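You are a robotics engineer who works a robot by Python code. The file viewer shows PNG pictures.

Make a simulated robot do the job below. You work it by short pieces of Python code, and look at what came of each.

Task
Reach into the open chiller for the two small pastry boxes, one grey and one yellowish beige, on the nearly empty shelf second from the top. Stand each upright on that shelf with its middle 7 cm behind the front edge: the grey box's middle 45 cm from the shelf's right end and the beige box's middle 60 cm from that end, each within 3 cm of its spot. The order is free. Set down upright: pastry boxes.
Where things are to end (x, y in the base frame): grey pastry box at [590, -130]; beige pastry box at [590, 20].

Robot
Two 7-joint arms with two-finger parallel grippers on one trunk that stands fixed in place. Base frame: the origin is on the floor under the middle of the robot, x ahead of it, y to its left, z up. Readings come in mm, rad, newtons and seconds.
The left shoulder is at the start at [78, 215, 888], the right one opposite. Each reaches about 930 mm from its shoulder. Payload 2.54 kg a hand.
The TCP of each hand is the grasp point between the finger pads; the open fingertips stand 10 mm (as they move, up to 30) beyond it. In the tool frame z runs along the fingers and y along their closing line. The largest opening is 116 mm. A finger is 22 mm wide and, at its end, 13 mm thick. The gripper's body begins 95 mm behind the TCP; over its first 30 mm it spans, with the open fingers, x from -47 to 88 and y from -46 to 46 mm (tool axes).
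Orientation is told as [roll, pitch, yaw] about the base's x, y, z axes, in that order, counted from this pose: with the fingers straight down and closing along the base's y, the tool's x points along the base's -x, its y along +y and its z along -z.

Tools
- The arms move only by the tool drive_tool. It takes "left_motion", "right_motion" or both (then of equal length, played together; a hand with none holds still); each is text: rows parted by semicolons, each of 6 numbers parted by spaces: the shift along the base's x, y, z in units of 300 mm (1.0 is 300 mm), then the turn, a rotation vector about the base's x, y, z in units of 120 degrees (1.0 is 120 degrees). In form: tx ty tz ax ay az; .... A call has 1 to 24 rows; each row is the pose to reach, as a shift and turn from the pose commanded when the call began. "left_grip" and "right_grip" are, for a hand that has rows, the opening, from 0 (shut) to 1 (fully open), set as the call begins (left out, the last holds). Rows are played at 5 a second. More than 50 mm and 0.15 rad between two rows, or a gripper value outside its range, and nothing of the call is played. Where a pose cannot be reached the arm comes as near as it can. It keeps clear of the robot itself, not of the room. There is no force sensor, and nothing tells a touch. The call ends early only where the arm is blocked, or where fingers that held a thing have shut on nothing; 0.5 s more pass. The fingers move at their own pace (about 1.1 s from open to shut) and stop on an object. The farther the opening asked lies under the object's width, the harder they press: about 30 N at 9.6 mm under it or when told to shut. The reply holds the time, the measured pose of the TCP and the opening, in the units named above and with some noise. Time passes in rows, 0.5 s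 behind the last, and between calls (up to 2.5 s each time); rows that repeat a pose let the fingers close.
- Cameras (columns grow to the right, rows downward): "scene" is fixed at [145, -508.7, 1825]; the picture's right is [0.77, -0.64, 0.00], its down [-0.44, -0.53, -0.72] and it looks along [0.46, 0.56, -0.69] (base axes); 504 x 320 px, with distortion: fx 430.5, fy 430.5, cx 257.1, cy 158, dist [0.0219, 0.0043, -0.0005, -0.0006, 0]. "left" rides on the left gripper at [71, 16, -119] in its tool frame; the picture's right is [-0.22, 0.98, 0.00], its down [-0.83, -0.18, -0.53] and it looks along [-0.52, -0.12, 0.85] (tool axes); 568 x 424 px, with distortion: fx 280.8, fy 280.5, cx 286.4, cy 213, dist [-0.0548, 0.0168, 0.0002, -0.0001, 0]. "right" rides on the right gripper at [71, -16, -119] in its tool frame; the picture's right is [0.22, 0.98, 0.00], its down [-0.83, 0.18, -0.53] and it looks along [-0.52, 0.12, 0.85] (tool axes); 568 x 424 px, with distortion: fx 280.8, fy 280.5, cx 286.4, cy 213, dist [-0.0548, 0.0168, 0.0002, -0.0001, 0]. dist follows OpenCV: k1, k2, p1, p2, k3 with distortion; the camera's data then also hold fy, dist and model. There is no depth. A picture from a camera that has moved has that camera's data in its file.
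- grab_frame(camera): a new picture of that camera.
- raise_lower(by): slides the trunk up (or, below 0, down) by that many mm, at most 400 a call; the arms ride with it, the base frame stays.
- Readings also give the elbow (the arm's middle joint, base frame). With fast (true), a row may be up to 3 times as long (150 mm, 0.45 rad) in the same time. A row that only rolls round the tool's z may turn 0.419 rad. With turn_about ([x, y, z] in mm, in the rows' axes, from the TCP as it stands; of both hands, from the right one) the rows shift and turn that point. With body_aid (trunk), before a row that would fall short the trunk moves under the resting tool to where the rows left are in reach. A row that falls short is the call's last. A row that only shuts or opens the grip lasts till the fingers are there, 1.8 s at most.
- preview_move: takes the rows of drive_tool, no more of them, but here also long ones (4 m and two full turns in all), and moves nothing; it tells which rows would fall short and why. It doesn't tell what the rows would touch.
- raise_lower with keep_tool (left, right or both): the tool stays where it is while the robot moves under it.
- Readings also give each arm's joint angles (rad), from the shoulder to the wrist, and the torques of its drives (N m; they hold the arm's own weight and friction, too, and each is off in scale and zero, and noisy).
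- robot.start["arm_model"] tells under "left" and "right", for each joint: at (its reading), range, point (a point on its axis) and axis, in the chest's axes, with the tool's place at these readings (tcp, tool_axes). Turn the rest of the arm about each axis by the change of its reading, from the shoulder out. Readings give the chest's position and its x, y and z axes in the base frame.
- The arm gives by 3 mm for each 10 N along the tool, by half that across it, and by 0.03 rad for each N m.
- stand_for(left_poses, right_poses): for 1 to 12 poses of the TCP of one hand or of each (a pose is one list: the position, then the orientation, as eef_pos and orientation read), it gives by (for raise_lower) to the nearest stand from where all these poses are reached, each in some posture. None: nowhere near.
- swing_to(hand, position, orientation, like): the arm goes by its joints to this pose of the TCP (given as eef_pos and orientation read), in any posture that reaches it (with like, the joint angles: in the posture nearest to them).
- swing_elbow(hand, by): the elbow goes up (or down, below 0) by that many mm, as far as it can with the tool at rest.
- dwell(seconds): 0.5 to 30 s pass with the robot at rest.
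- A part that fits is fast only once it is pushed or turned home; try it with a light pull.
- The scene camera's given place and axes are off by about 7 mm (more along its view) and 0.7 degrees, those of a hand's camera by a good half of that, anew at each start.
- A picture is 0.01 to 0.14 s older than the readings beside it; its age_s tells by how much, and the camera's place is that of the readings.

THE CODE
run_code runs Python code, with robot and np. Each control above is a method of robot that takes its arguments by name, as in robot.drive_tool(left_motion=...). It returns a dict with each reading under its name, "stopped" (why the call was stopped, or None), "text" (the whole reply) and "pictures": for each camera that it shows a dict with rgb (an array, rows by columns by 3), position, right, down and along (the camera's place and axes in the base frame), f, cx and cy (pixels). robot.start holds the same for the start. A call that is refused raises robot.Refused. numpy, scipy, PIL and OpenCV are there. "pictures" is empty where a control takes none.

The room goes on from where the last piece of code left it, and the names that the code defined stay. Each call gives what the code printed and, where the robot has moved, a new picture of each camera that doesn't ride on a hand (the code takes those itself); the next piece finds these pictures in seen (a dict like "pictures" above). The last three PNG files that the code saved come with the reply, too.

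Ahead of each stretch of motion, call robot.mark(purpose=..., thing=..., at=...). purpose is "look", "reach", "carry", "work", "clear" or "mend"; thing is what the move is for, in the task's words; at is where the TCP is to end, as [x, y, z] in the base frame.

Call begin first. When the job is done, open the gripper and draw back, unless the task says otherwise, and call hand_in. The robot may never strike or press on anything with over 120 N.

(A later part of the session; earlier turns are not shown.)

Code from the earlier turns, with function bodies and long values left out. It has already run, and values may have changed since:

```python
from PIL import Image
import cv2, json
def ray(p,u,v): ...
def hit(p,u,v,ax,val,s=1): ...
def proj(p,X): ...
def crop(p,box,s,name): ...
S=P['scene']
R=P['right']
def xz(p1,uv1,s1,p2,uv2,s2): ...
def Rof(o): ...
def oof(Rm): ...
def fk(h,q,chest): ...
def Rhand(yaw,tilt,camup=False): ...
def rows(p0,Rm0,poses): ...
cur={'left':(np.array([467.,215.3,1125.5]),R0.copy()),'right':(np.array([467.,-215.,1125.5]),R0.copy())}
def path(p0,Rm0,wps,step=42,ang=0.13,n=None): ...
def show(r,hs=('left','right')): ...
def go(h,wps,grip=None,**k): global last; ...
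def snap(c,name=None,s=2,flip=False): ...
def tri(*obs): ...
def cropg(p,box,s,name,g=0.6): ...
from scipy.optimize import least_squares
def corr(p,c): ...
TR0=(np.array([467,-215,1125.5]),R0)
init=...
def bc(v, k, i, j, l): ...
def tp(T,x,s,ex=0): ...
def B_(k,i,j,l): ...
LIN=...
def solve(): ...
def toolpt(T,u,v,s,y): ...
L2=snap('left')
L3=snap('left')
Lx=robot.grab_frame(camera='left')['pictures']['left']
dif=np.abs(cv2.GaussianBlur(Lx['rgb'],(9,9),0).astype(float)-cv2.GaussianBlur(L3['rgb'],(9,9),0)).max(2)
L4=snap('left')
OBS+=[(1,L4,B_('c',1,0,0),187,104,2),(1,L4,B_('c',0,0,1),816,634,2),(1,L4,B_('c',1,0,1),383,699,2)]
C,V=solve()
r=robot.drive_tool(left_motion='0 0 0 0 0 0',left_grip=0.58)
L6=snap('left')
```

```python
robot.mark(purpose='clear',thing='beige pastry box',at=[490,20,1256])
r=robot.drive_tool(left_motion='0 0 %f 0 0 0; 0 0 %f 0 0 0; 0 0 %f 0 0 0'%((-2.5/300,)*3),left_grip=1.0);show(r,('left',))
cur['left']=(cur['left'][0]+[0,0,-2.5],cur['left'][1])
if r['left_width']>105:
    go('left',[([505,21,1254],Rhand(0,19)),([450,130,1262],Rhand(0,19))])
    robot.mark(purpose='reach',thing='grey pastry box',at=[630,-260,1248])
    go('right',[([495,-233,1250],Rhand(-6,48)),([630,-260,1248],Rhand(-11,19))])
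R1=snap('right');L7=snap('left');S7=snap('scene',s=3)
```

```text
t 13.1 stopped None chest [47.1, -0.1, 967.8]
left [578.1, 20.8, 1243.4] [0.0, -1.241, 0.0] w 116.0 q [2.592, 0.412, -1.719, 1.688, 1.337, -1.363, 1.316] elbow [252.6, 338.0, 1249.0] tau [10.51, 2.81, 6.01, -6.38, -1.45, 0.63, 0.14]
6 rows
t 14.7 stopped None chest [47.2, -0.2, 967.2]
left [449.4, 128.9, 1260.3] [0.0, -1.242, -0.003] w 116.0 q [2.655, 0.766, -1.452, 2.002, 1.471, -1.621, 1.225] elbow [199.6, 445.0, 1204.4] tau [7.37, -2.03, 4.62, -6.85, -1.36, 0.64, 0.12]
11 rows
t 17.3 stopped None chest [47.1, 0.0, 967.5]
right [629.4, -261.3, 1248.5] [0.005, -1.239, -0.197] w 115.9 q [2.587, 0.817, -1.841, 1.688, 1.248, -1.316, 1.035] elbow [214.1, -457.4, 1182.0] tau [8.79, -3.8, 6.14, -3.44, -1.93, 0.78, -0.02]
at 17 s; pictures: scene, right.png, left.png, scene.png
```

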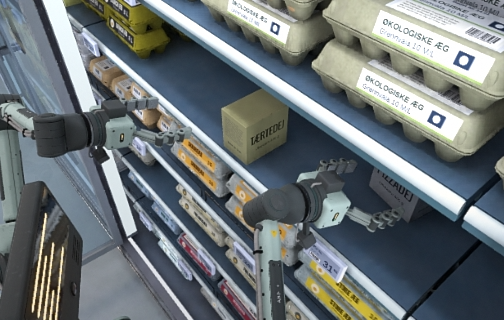

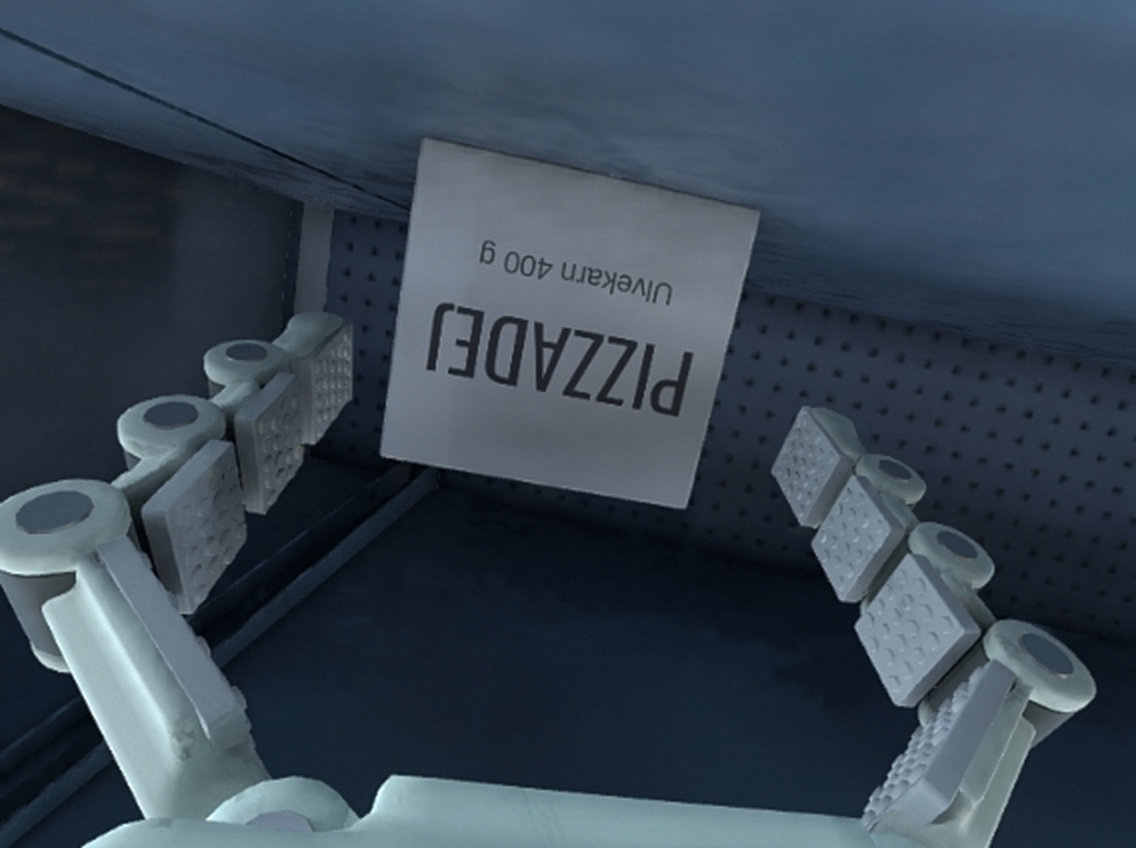

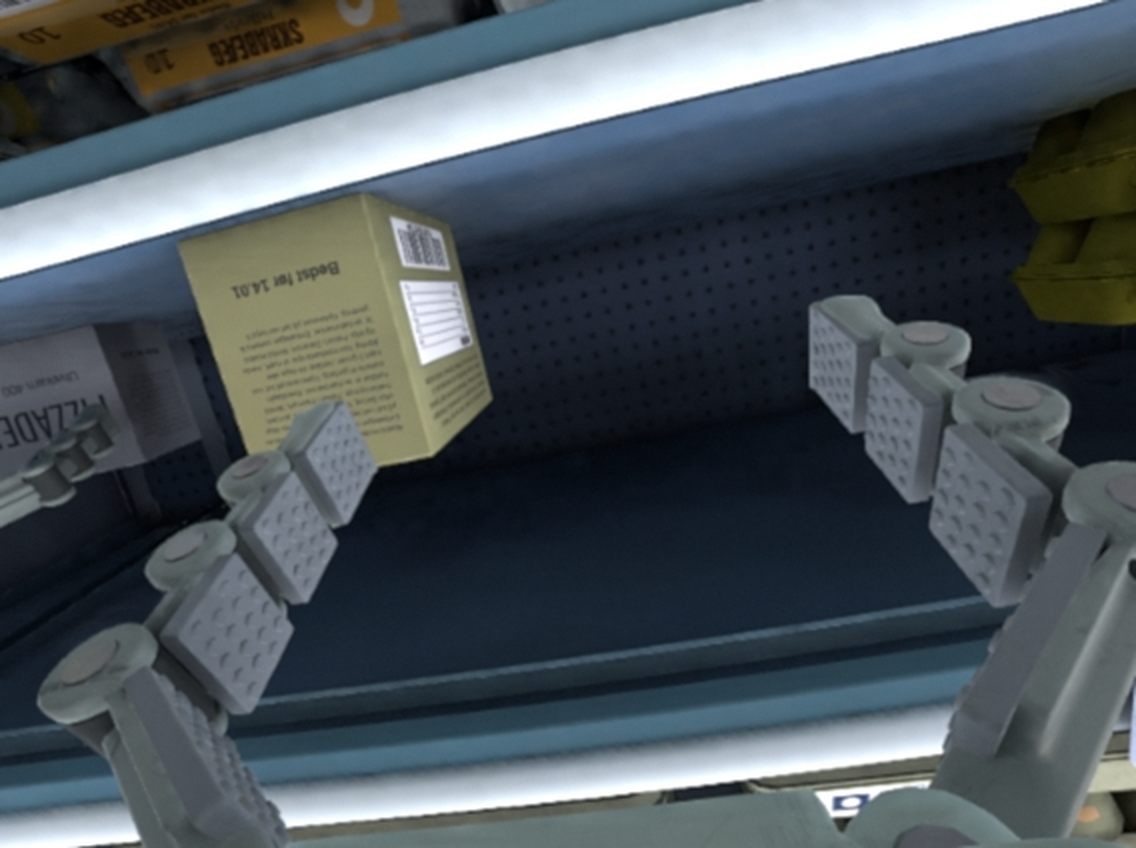

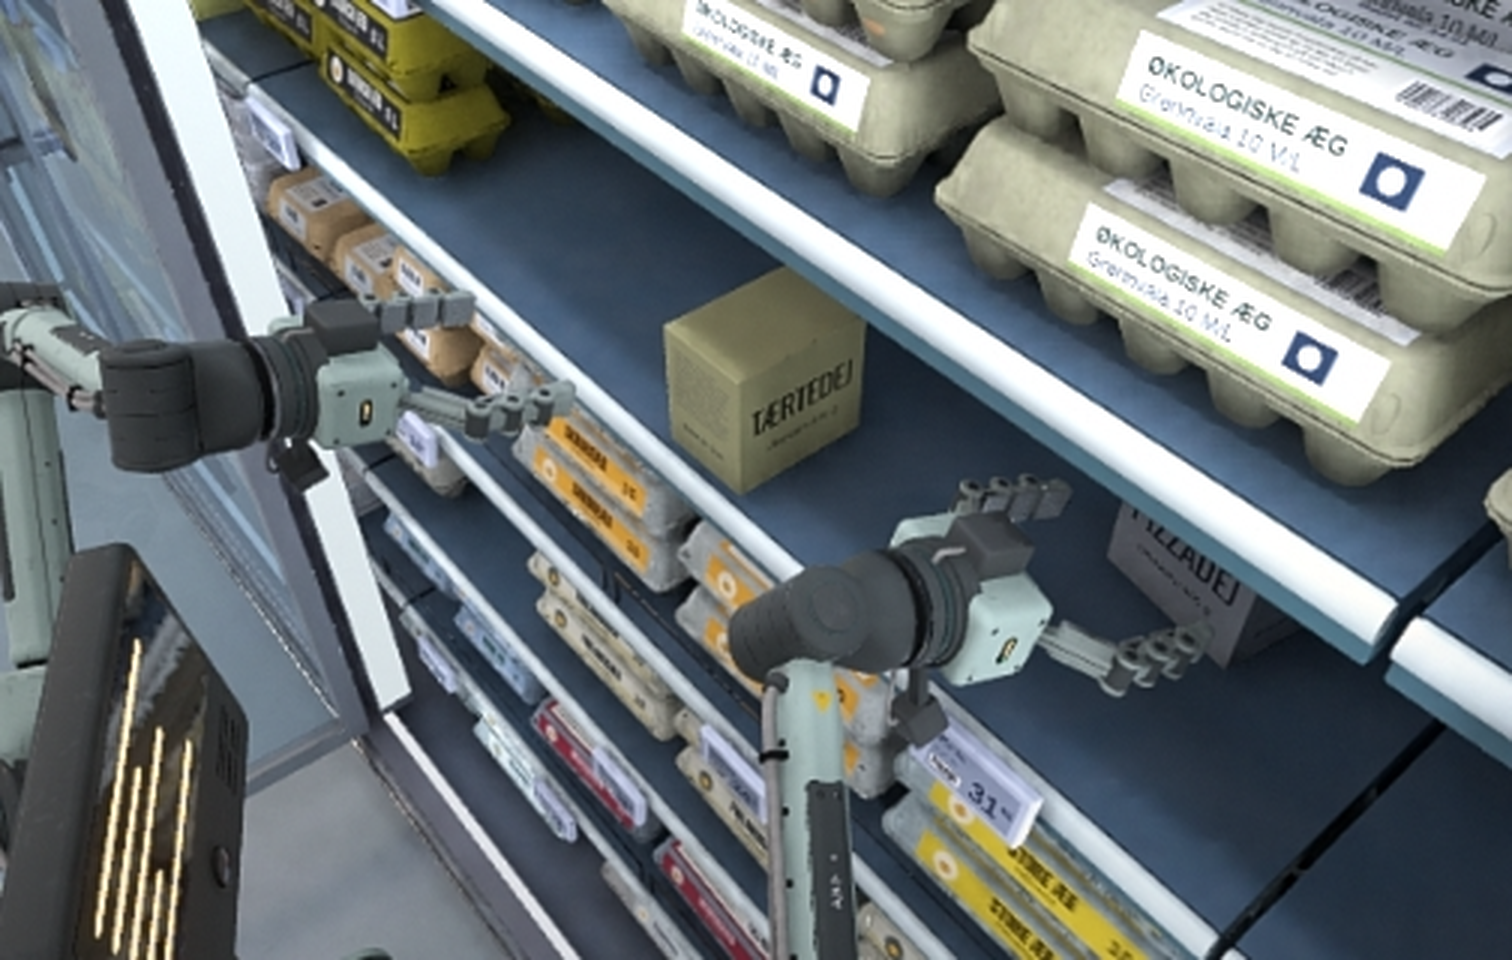

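```python
def avg(c,n=6):
    ps=[robot.grab_frame(camera=c)['pictures'][c] for i in range(n)];q=dict(ps[0])
    q['rgb']=np.mean([p['rgb'] for p in ps],0)
    for k in ('position','right','down','along'): q[k]=np.mean([p[k] for p in ps],0)
    print(c,'pos sd',np.std([p['position'] for p in ps],0))
    return q
R1=avg('right');L7=avg('left');S7=avg('scene')
def tiles(p,pts,name,h=12,s=12,g=0.6):
    a=(255*(p['rgb']/255.)**g).astype(np.uint8);out=[]
    for u,v in pts:
        t=np.array(Image.fromarray(a).crop((u-h,v-h,u+h,v+h)).resize((2*h*s,2*h*s),Image.BICUBIC));t[0]=255;t[:,0]=255;out.append(t)
    while len(out)%4: out.append(out[0]*0)
    Image.fromarray(np.vstack([np.hstack(out[i:i+4]) for i in range(0,len(out),4)])).save(name)
tiles(R1,[(211,68),(380,105),(190,228),(343,254),(176,160),(176,199),(401,203),(386,235)],'a.png')
cropg(S7,(215,80,305,175),10,'b.png',0.7);cropg(S7,(310,150,440,240),9,'c.png',0.7)
```

```text
right pos sd [0. 0. 0.]
left pos sd [0. 0. 0.]
scene pos sd [0. 0. 0.]
at 17 s; pictures: a.png, b.png, c.png
```

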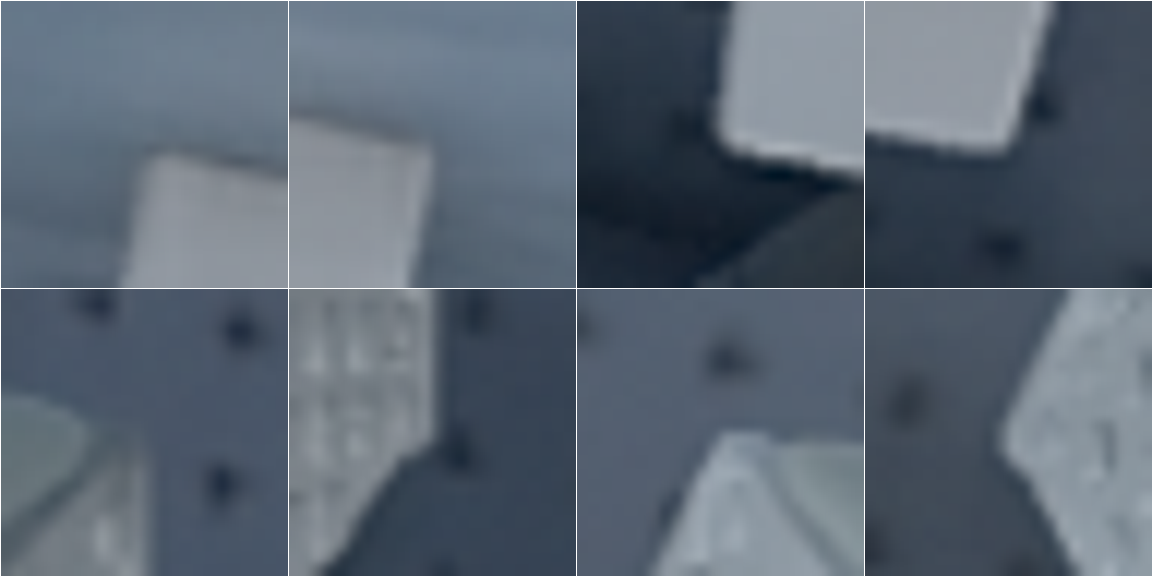

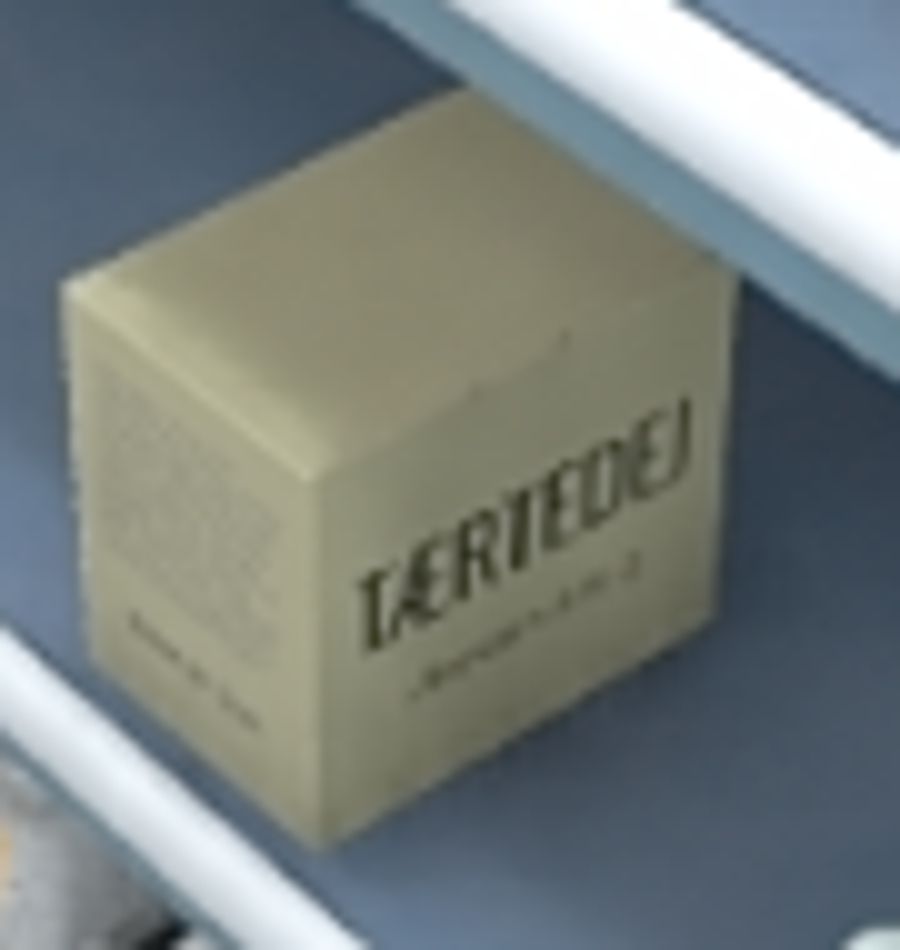

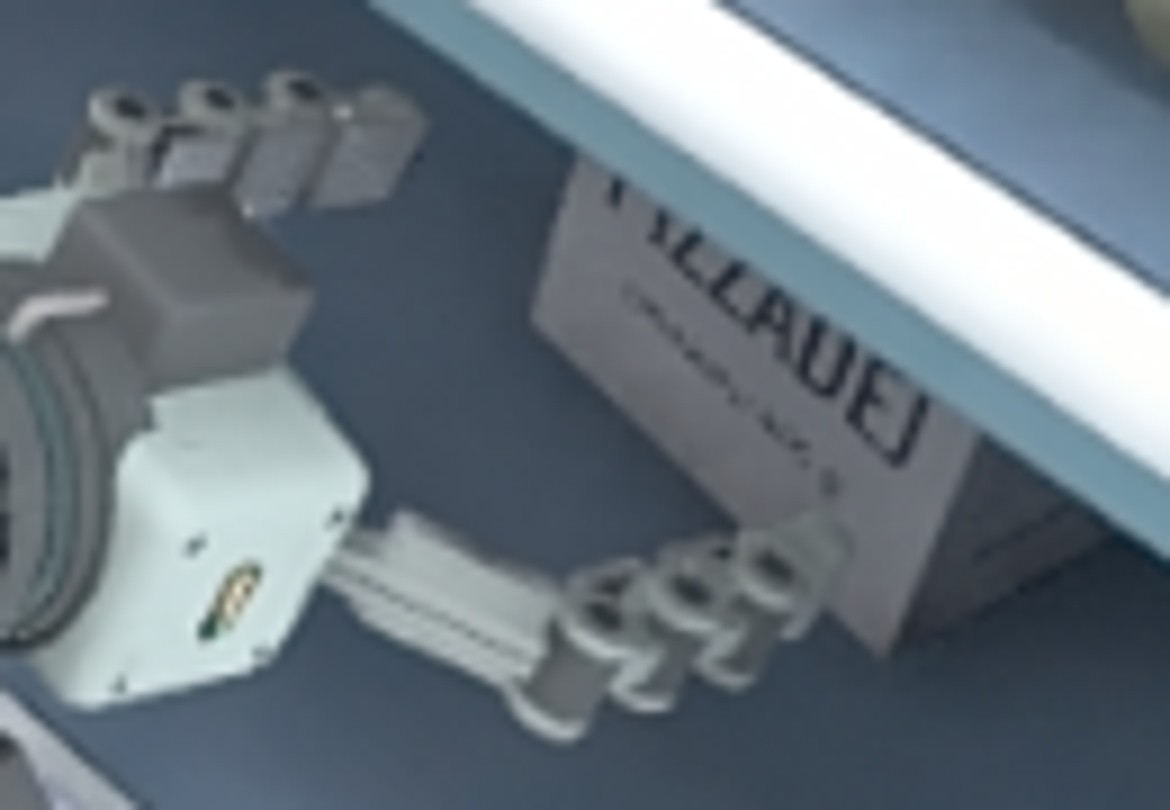

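```python
TR1=(np.array([629.6,-260.8,1248.3]),Rhand(-11.1,19))
init.update(dx=535,dy=60,dth=0,dw=80,dd=108,dh=103)
OBS=[o for o in OBS if o[1] is not R]
OBS+=[(2,R,tp(TR0,11,-1),176.4,160,1),(2,R,tp(TR0,-11,-1),176.4,199.7,1),(2,R,tp(TR0,11,1),401,203,1),(2,R,tp(TR0,-11,1),385,236,1)]
OBS[-4:]=[(c,p,f,u-.5,v-.5,s) for c,p,f,u,v,s in OBS[-4:]]
OBS+=[(2,R1,B_('g',1,0,0),210.6,68,1),(2,R1,B_('g',0,0,0),380,104.7,1),(2,R1,B_('g',1,0,1),189,228,1),(2,R1,B_('g',0,0,1),342.7,254.6,1),
(0,S,tp(TR1,-11,1),2790+427,1350+122,9),(0,S,tp(TR1,11,1),2790+388,1350+200,9),(0,S,tp(TR1,-11,-1,4),2790+852,1350+540,9),
(0,S,B_('d',0,0,1),2150+58,800+283,10),(0,S,B_('d',1,0,1),2150+310,800+475,10),(0,S,B_('d',0,0,0),2150+90,800+665,10),(0,S,B_('d',1,0,0),2150+322,800+855,10),(0,S,B_('d',1,1,0),2150+716,800+618,10),
(1,L7,B_('d',0,0,0),360,192,2),(1,L7,B_('d',1,0,0),176,243,2),(1,L7,B_('d',0,1,0),449,224,2),(1,L7,B_('d',0,0,1),433,456,2),(1,L7,B_('d',0,1,1),492,399,2),
(1,L6,B_('g',0,0,0),61,321,2),(1,L6,B_('g',0,1,0),163,319,2),(1,L6,B_('g',0,0,1),137,525,2),(1,L6,B_('g',0,1,1),219,476,2),
(1,L6,B_('d',1,0,0),213,100,2),(1,L6,B_('d',0,0,1),823,629,2),(1,L6,B_('d',1,0,1),401,688,2)]
def solve2(same=False):
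    ks=list(init);pics=[]
    for o in OBS+LIN:
        if o[0]>0 and not any(o[1] is p for p in pics): pics.append(o[1])
    n=len(pics)
    def cams(x):
        C=x[:18].reshape(3,6);E=x[18:18+6*n].reshape(n,6);cc={id(S):corr(S,C[0])}
        for o in OBS+LIN:
            if id(o[1]) not in cc: cc[id(o[1])]=corr(o[1],C[o[0]]+E[[i for i in range(n) if pics[i] is o[1]][0]])
        return C,E,cc
    def res(x):
        C,E,cc=cams(x);v=dict(zip(ks,x[18+6*n:]));r=[]
        for c,p,f,u,w,s in OBS: r+=list((proj(cc[id(p)],f(v))[0]-[(u+.5)/s-.5,(w+.5)/s-.5])/0.6)
        for c,p,a,b,u,w,s in LIN:
            o,d=ray(cc[id(p)],(u+.5)/s-.5,(w+.5)/s-.5);e=np.array([v[a]-o[0],v[b]-o[2]]);r.append((e[0]*d[2]-e[1]*d[0])/np.linalg.norm(e)*p['f']/1.0)
        r+=list(C[0]/[6,6,10,.7,.7,.7])+list(C[1]/[3,3,4,.4,.4,.4])+list(C[2]/[3,3,4,.4,.4,.4])+list((E/[.8,.8,.8,.2,.2,.2]).ravel())
        r+=[(v[k]-init[k])/200 for k in ks]
        for a in 'wdh': r+=[(v['b'+a]-v['c'+a])/.1,(v['b'+a]-v['d'+a])/.1]
        r+=[(v['bw']-80)/1.0]
        return np.array(r)
    s=least_squares(res,np.r_[np.zeros(18+6*n),[V.get(k,init[k]) for k in ks]],loss='soft_l1',max_nfev=40)
    sd=np.sqrt(np.diag(np.linalg.inv(s.jac.T@s.jac)))
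    C,E,cc=cams(s.x);v=dict(zip(ks,s.x[18+6*n:]));print(C);print(E);print({k:(round(float(v[k]),1),round(float(e),1)) for k,e in zip(ks,sd[18+6*n:])});print(s.fun[:2*len(OBS)]);return C,v,cc
C,V,cc=solve2()
for k in 'dg': print(k,(bc(V,k,0,0,0)+bc(V,k,1,1,1))/2,(bc(V,k,0,0,0)+bc(V,k,1,0,0))/2)
```

```text
[[-1.4 -5.8 -8.5 -1.6  0.8  0.4]
 [-0.2 -0.4  3.9 -0.1  0.2  0.3]
 [-0.1  0.7 -1.3  0.2 -0.1  0.4]]
[[-0.   0.6  0.4 -0.2  0.1  0.1]
 [-0.9 -0.5 -0.2  0.1 -0.2 -0. ]
 [ 0.2 -0.4 -0.3  0.1 -0.   0.1]
 [-0.5 -0.2 -0.5  0.1 -0.1  0. ]
 [ 0.5  0.3  0.4 -0.   0.   0.1]
 [ 0.6  0.1  0.4 -0.2  0.1  0.1]
 [-0.   0.3 -0.3  0.   0.  -0.1]
 [-0.  -0.3  0.2  0.  -0.  -0. ]]
{'w': (59.2, 0.4), 'tz': (10.6, 1.0), 'zs': (1179.7, 0.7), 'bx': (671.6, 1.3), 'by': (68.6, 0.5), 'bth': (0.1, 0.5), 'bw': (79.7, 0.4), 'bd': (116.1, 1.5), 'bh': (104.9, 0.5), 'gx': (689.8, 1.2), 'gy': (-219.1, 0.9), 'gth': (-10.0, 0.6), 'gw': (109.8, 0.7), 'gd': (80.2, 1.7), 'gh': (104.5, 0.5), 'rx': (529.3, 2.3), 'rz': (1176.3, 1.5), 'tx': (535.7, 142.2), 'tzz': (1445.7, 140.8), 'ux': (548.2, 1.4), 'uz': (1389.4, 1.2), 'wx': (520.0, 200.0), 'wz': (1150.0, 200.0), 'kx': (520.0, 200.0), 'ky': (-300.0, 200.0), 'kz': (1170.0, 200.0), 'cx': (735.3, 1.1), 'cy': (-21.3, 0.8), 'cth': (-6.7, 0.5), 'cw': (79.8, 0.4), 'cd': (116.1, 1.5), 'ch': (104.8, 0.5), 'dx': (535.1, 0.9), 'dy': (62.3, 0.7), 'dth': (0.3, 0.3), 'dw': (79.7, 0.4), 'dd': (116.1, 1.5), 'dh': (104.9, 0.5)}
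[ 0.8 -0.6 -0.1 -0.1  0.4  1.9  0.2  0.9 -0.7 -1.9 -1.  -2.6 -2.3 -1.4
 -0.5 -0.1  0.3  1.6  0.  -1.1  0.1 -0.9 -1.1  0.2  0.1 -0.5 -0.3  0.3
  0.   0.4  0.4  1.1 -0.6 -0.2  0.   0.4 -0.   0.5  1.1  0.1 -0.1  0.2
 -0.7 -0.3  0.4  0.6  0.3 -0.3  0.3 -0.3  0.2 -0.2 -0.5  0.4 -0.5 -0.4
  0.3  0.3  0.6 -0.5 -0.  -0.1 -0.1  0.  -0.  -0.4 -0.4  0.2  0.5  0.1
 -0.2  0.7 -0.5 -1.7  0.   0.8  0.5 -0.4 -0.1 -0.4  0.1  1.1  0.5  0.3
 -0.2 -0.5  2.1  0.4  1.2  0.8 -0.5 -1.7  0.5  0.5  0.2  1.4 -0.4 -0.8
 -0.7  0.6  0.3 -0.4  0.6  0.3  0.1 -0.4 -0.4  0.1  0.1 -0.3 -0.1  0.5
 -1.1  0.1 -0.5 -0.7  2.9 -0.6  0.3  1.9  0.   0.7  1.5  0.1 -2.3 -0.8]
d [ 593.4   22.8 1232.2] [ 535.3   22.5 1179.7]
g [ 719.7 -280.1 1232. ] [ 680.3 -273.2 1179.7]
at 17 s; pictures: none, as the robot has not moved
```

```python
Rc=cc[id(R)]
def tpR(u,v,x,s=2):
    o,d=ray(Rc,(u+.5)/s-.5,(v+.5)/s-.5);o=TR0[1].T@(o-TR0[0]);d=TR0[1].T@d;return o+d*(x-o[0])/d[0]
print('-y',[tpR(u,v,-11) for u,v in [(352,399),(314,446),(304,458),(263,513),(247,535),(191,612)]])
print('+y',[tpR(u,v,-11) for u,v in [(770,471),(801,526),(812,545),(843,600),(855,628),(901,705)]])
print('-y',[tpR(u,v,11) for u,v in [(352,320),(296,375),(251,420),(231,440),(160,513)]])
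print('+y',[tpR(u,v,11) for u,v in [(802,406),(856,477),(898,522),(906,555),(965,622)]])
# box face in the frame of the commanded tool pose, via the camera calibrated on its own fingertips
def camat(T):
    q=dict(Rc);M=T[1]@TR0[1].T;q['position']=T[0]+M@(Rc['position']-TR0[0])
    for k in ('right','down','along'): q[k]=M@Rc[k]
    return q
def fitface(cam,uv,w=110,h=104.7):
    def f(x):
        v=dict(gx=x[0],gy=x[1],zs=x[2],gth=x[3],gw=w,gh=h,gd=80)
        return (proj(cam,[bc(v,'g',*i) for i in [(1,0,0),(0,0,0),(1,0,1),(0,0,1)]])-np.array(uv)).ravel()
    s=least_squares(f,[690,-219,1180,-10]);x=s.x;v=dict(gx=x[0],gy=x[1],zs=x[2],gth=x[3],gw=w,gh=h,gd=80)
    print('face mid',(bc(v,'g',0,0,0)+bc(v,'g',1,0,0))/2,'yaw',x[3],s.fun)
fitface(camat(cur['right']),[(210.6,68),(380,104.7),(189,228),(342.7,254.6)])
```

```text
-y [array([-11. , -58.7,   9.6]), array([-11. , -60. , -13.1]), array([-11. , -60.3, -18. ]), array([-11. , -60.8, -36.8]), array([-11. , -60.9, -43. ]), array([-11. , -61.3, -60.9])]
+y [array([-11. ,  59.1,  10.6]), array([-11. ,  60.4, -12.6]), array([-11. ,  60.8, -19.4]), array([-11. ,  61.7, -36.4]), array([-11. ,  61.2, -43.9]), array([-11. ,  62.9, -61. ])]
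-y [array([ 11. , -59.2,  10.8]), array([ 11. , -60.3, -19.7]), array([ 11. , -60.8, -37.2]), array([ 11. , -61. , -43.6]), array([ 11. , -61.5, -61.9])]
+y [array([11. , 59.4, 10.9]), array([ 11. ,  61. , -20.3]), array([ 11. ,  63.8, -34.7]), array([ 11. ,  60. , -44.7]), array([ 11. ,  62.9, -59.6])]
face mid [ 680.3 -274.2 1178.8] yaw -9.371694846924818 [-0.  -0.3  0.2  0.5  0.1 -0.3 -0.3  0.2]
at 17 s; pictures: none, as the robot has not moved
```

```python
robot.mark(purpose='reach',thing='grey pastry box',at=[722,-281,1246])
go('right',[([661.5,-271,1247],Rhand(-9.7,19))])
R2=avg('right',4);cropg(R2,(0,0,568,424),2,'a.png',0.7)
```

```text
2 rows
t 18.1 stopped None chest [47.2, -0.1, 966.9]
right [662.1, -272.4, 1246.3] [0.006, -1.236, -0.173] w 115.9 q [2.552, 0.803, -1.866, 1.599, 1.255, -1.229, 0.97] elbow [226.6, -455.6, 1178.6] tau [9.32, -3.54, 6.69, -3.08, -1.82, 0.83, -0.03]
right pos sd [0. 0. 0.]
at 18 s; pictures: scene, a.png
```

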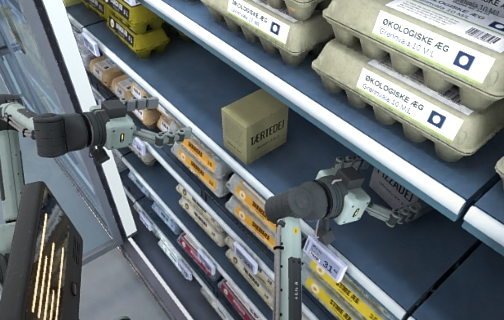

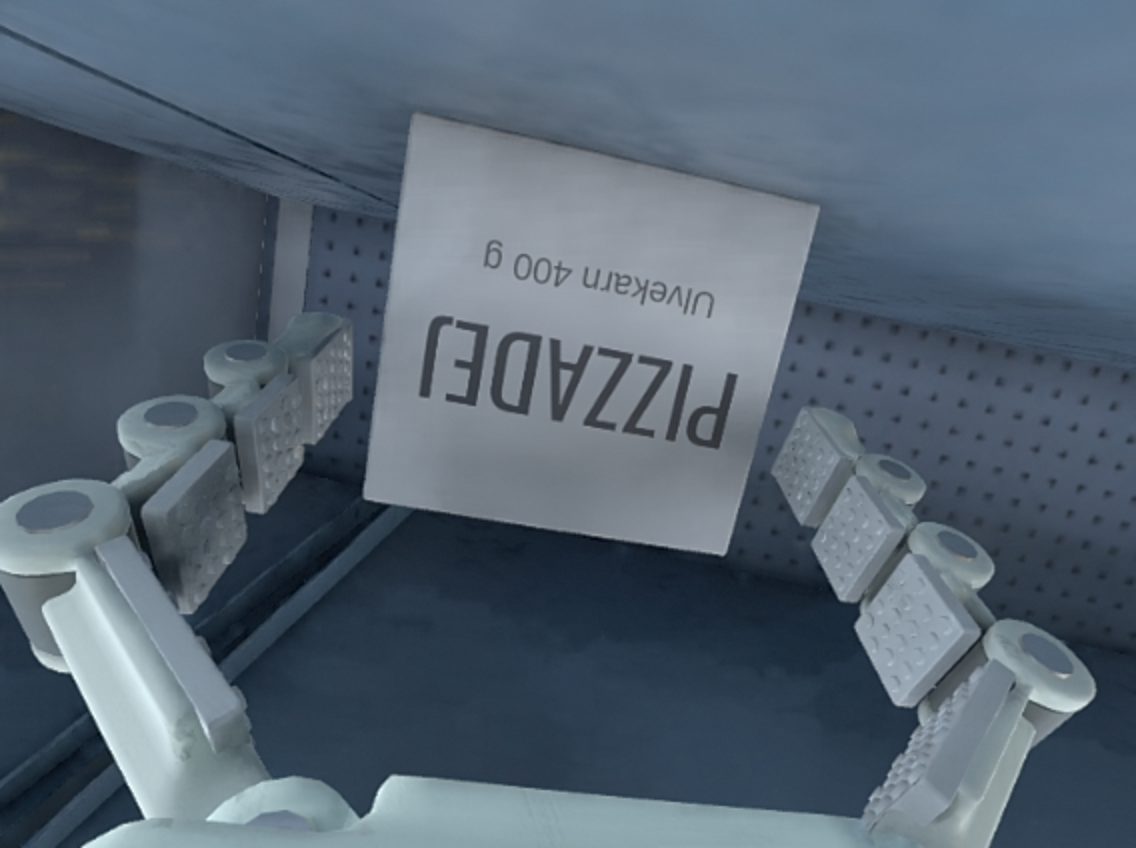

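```python
uv=[((u+.5)/2-.5,(v+.5)/2-.5) for u,v in [(412,112),(820,205),(362,498),(726,556)]]
fitface(camat(cur['right']),uv)
cam=camat(cur['right'])
def f(x):
    v=dict(gx=x[0],gy=x[1],zs=x[2],gth=x[3],gw=110,gh=104.7,gd=80)
    return (proj(cam,[bc(v,'g',*i) for i in [(1,0,0),(0,0,0),(1,0,1),(0,0,1)]])-np.array(uv)).ravel()
x=least_squares(f,[690,-219,1180,-10]).x;v=dict(gx=x[0],gy=x[1],zs=x[2],gth=x[3],gw=110,gh=104.7,gd=80)
fm=(bc(v,'g',0,0,0)+bc(v,'g',1,0,0))/2;fm[2]=1247;e=np.array([np.cos(np.radians(-9.7)),np.sin(np.radians(-9.7)),0])
if abs(fm[1]+274.2)<3:
    go('right',[(fm-10*e,Rhand(-9.7,19)),(fm+40*e,Rhand(-9.7,19))],step=16)
R3=avg('right',4);cropg(R3,(0,0,568,424),2,'a.png',0.7)
```

```text
face mid [ 680.5 -274.  1179.7] yaw -9.150828414900971 [ 0.2 -0.4  0.3  0.3  0.2 -0.1 -0.7  0.3]
5 rows
t 19.6 stopped None chest [47.2, -0.1, 966.9]
right [719.4, -280.9, 1246.0] [0.005, -1.235, -0.173] w 115.9 q [2.447, 0.723, -1.852, 1.4, 1.239, -1.138, 0.89] elbow [260.5, -431.8, 1176.2] tau [10.32, -2.95, 6.75, -2.68, -1.65, 0.94, 0.0]
right pos sd [0. 0. 0.]
at 20 s; pictures: scene, a.png
```

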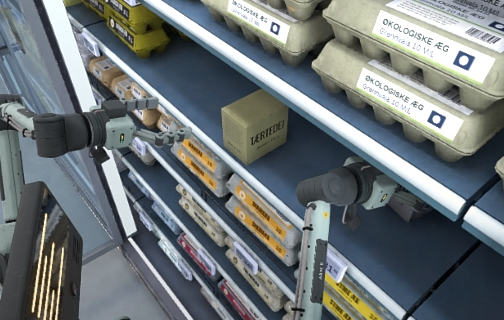

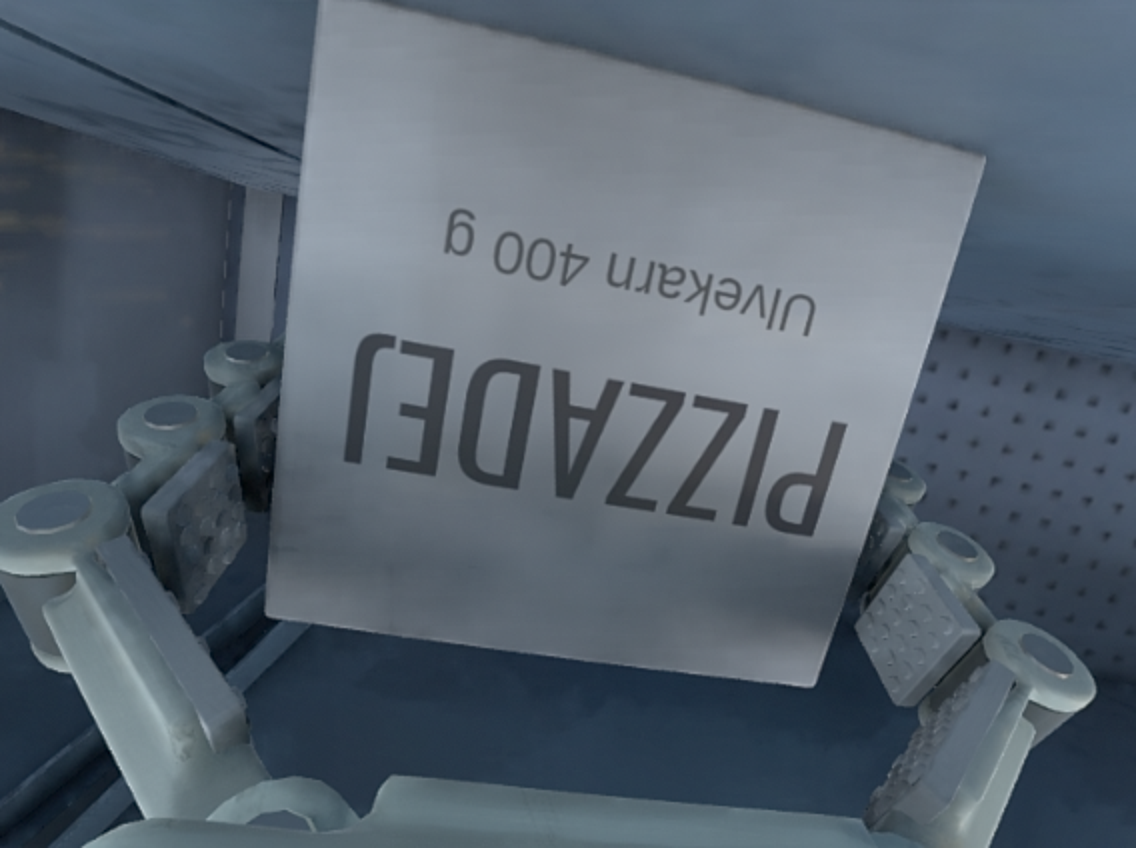

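```python
r=robot.drive_tool(right_motion='0 0 0 0 0 0',right_grip=0.84);show(r,('right',))
R4=snap('right','a')
if 103<r['right_width']<113:
    robot.mark(purpose='carry',thing='grey pastry box',at=[590,-130,1245.5])
    go('right',[([708,-272,1260],Rhand(-9,19)),([645,-200,1266],Rhand(-4.5,19)),([595,-138,1259],Rhand(0,19)),([590,-130,1245.5],Rhand(0,19))],step=30)
R5=snap('right');S8=snap('scene',s=3)
```

```text
t 20.5 stopped None chest [47.1, -0.1, 966.9]
right [718.9, -281.0, 1246.4] [0.005, -1.235, -0.173] w 107.9 q [2.447, 0.723, -1.852, 1.401, 1.241, -1.14, 0.89] elbow [258.2, -432.8, 1174.2] tau [10.73, -3.26, 6.57, -2.88, -1.29, 0.89, -0.08]
8 rows
t 22.6 stopped None chest [47.2, -0.1, 967.4]
right [589.5, -128.8, 1247.0] [0.008, -1.24, -0.005] w 107.9 q [2.609, 0.679, -1.766, 1.78, 1.344, -1.292, 1.15] elbow [227.0, -420.4, 1213.8] tau [7.48, -2.35, 5.65, -4.24, -1.52, 0.38, -0.03]
at 23 s; pictures: scene, a.png, right.png, scene.png
```

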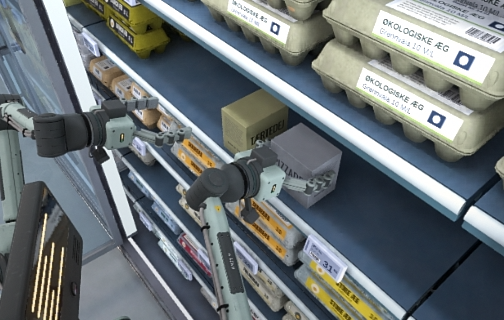

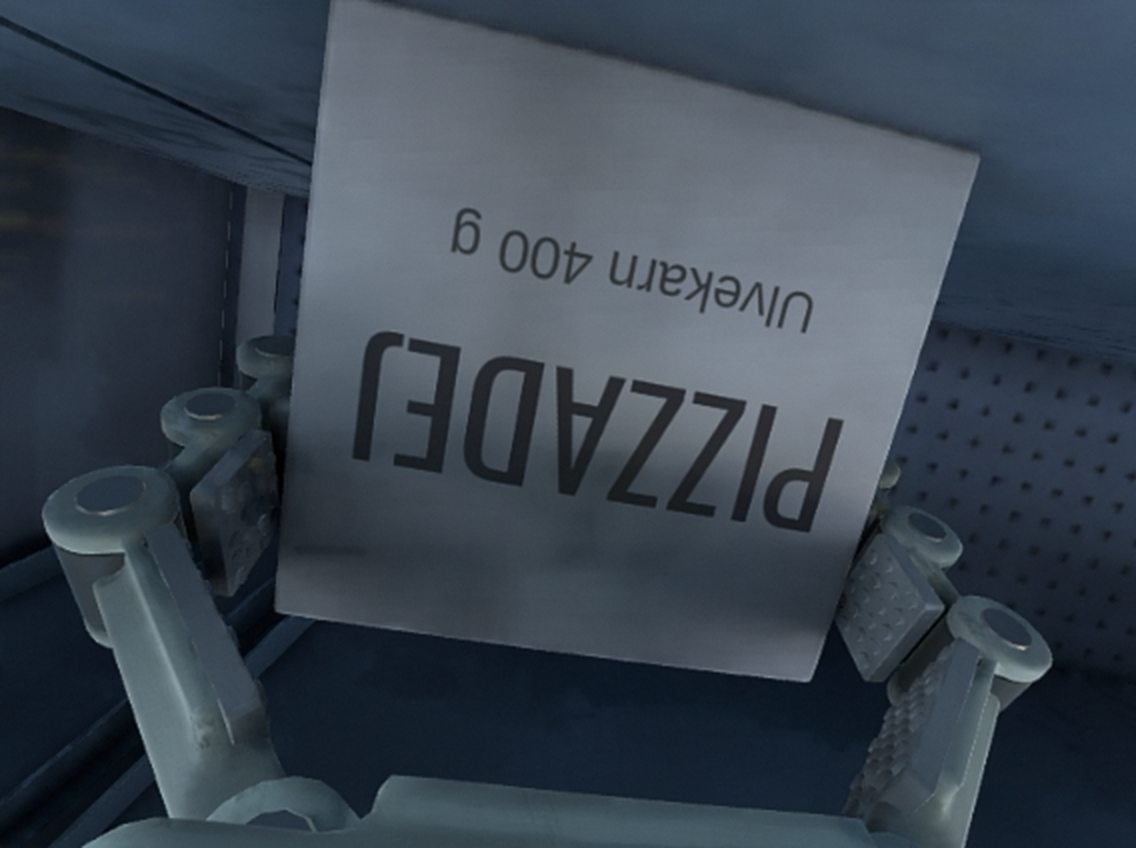

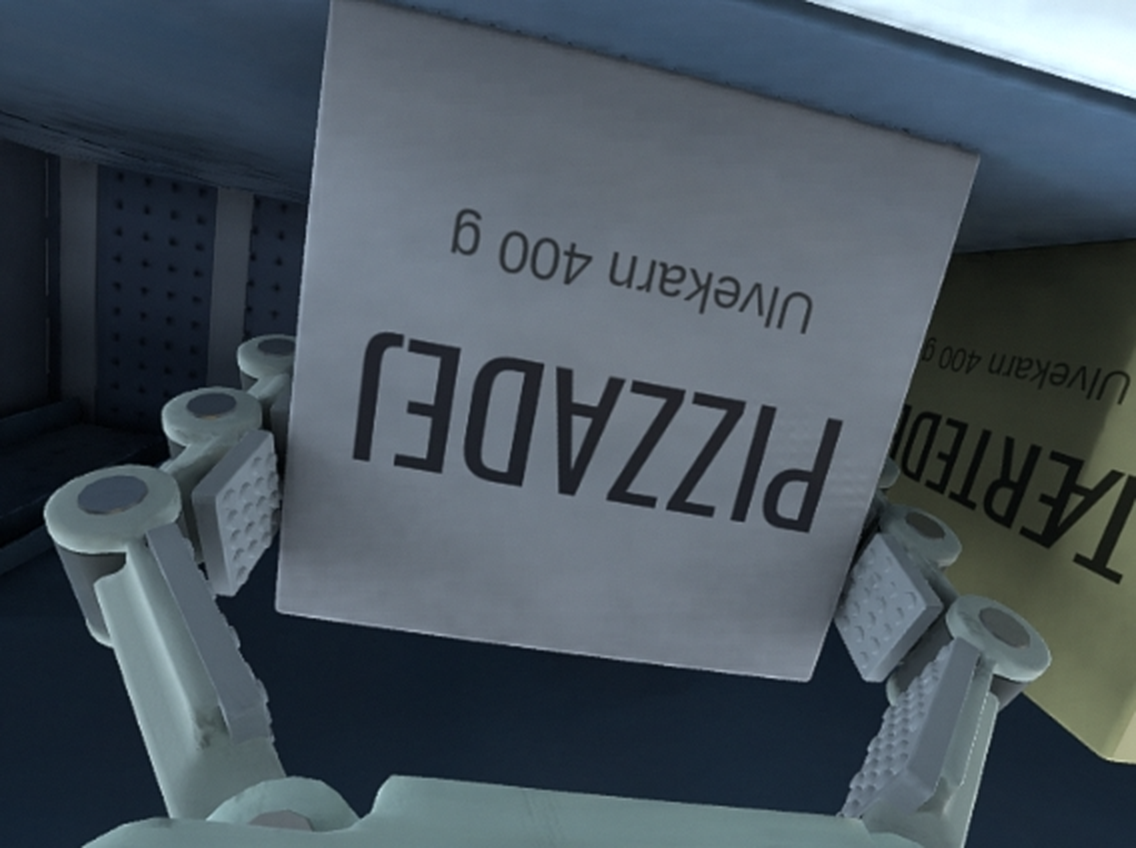

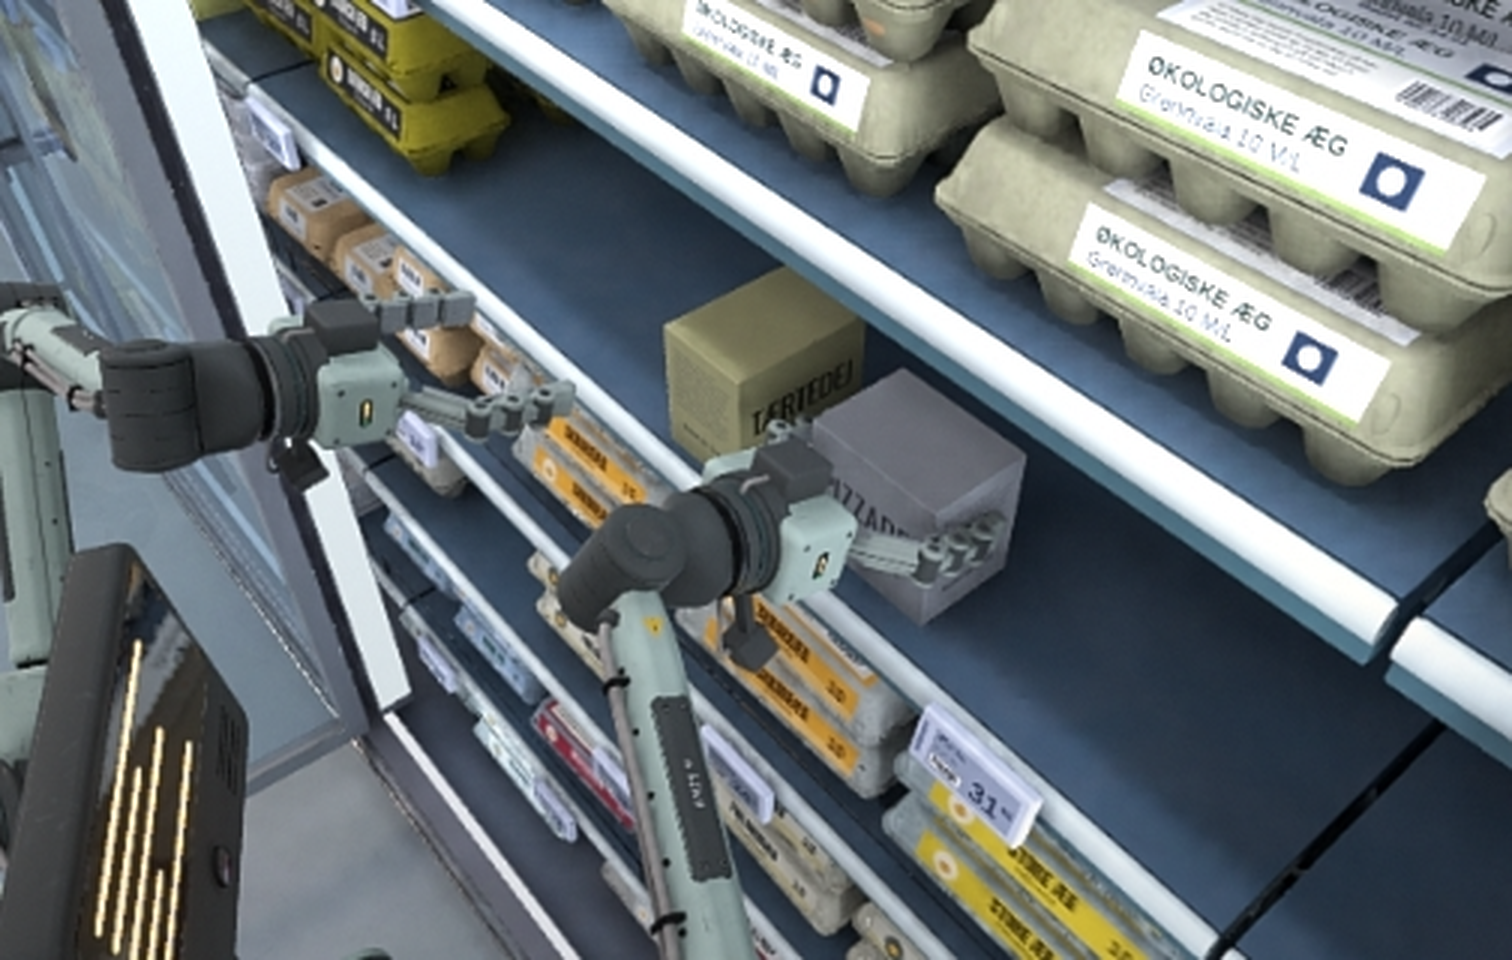

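```python
robot.mark(purpose='clear',thing='grey pastry box',at=[450,-130,1255])
r=robot.drive_tool(right_motion='0 0 0 0 0 0',right_grip=1.0);show(r,('right',))
if r['right_width']>114:
    go('right',[([525,-129.5,1249],Rhand(0,19)),([450,-130,1255],Rhand(0,19))],step=26)
R6=snap('right');S9=snap('scene',s=3)
cropg(S9,(210,80,360,220),7,'a.png',0.7)
```

```text
t 23.3 stopped None chest [47.2, -0.1, 967.3]
right [589.0, -128.9, 1243.8] [0.008, -1.24, -0.005] w 115.8 q [2.608, 0.681, -1.766, 1.785, 1.342, -1.292, 1.154] elbow [227.1, -420.9, 1211.5] tau [8.16, -1.22, 5.63, -4.08, -2.05, 0.6, -0.01]
7 rows
t 25.1 stopped None chest [47.1, -0.1, 967.4]
right [449.2, -129.0, 1254.6] [0.009, -1.242, -0.005] w 115.8 q [2.644, 0.773, -1.445, 2.021, 1.468, -1.627, 1.239] elbow [202.0, -445.5, 1202.0] tau [4.93, -2.47, 3.64, -4.78, -1.99, 0.35, -0.07]
at 25 s; pictures: scene, right.png, scene.png, a.png
```

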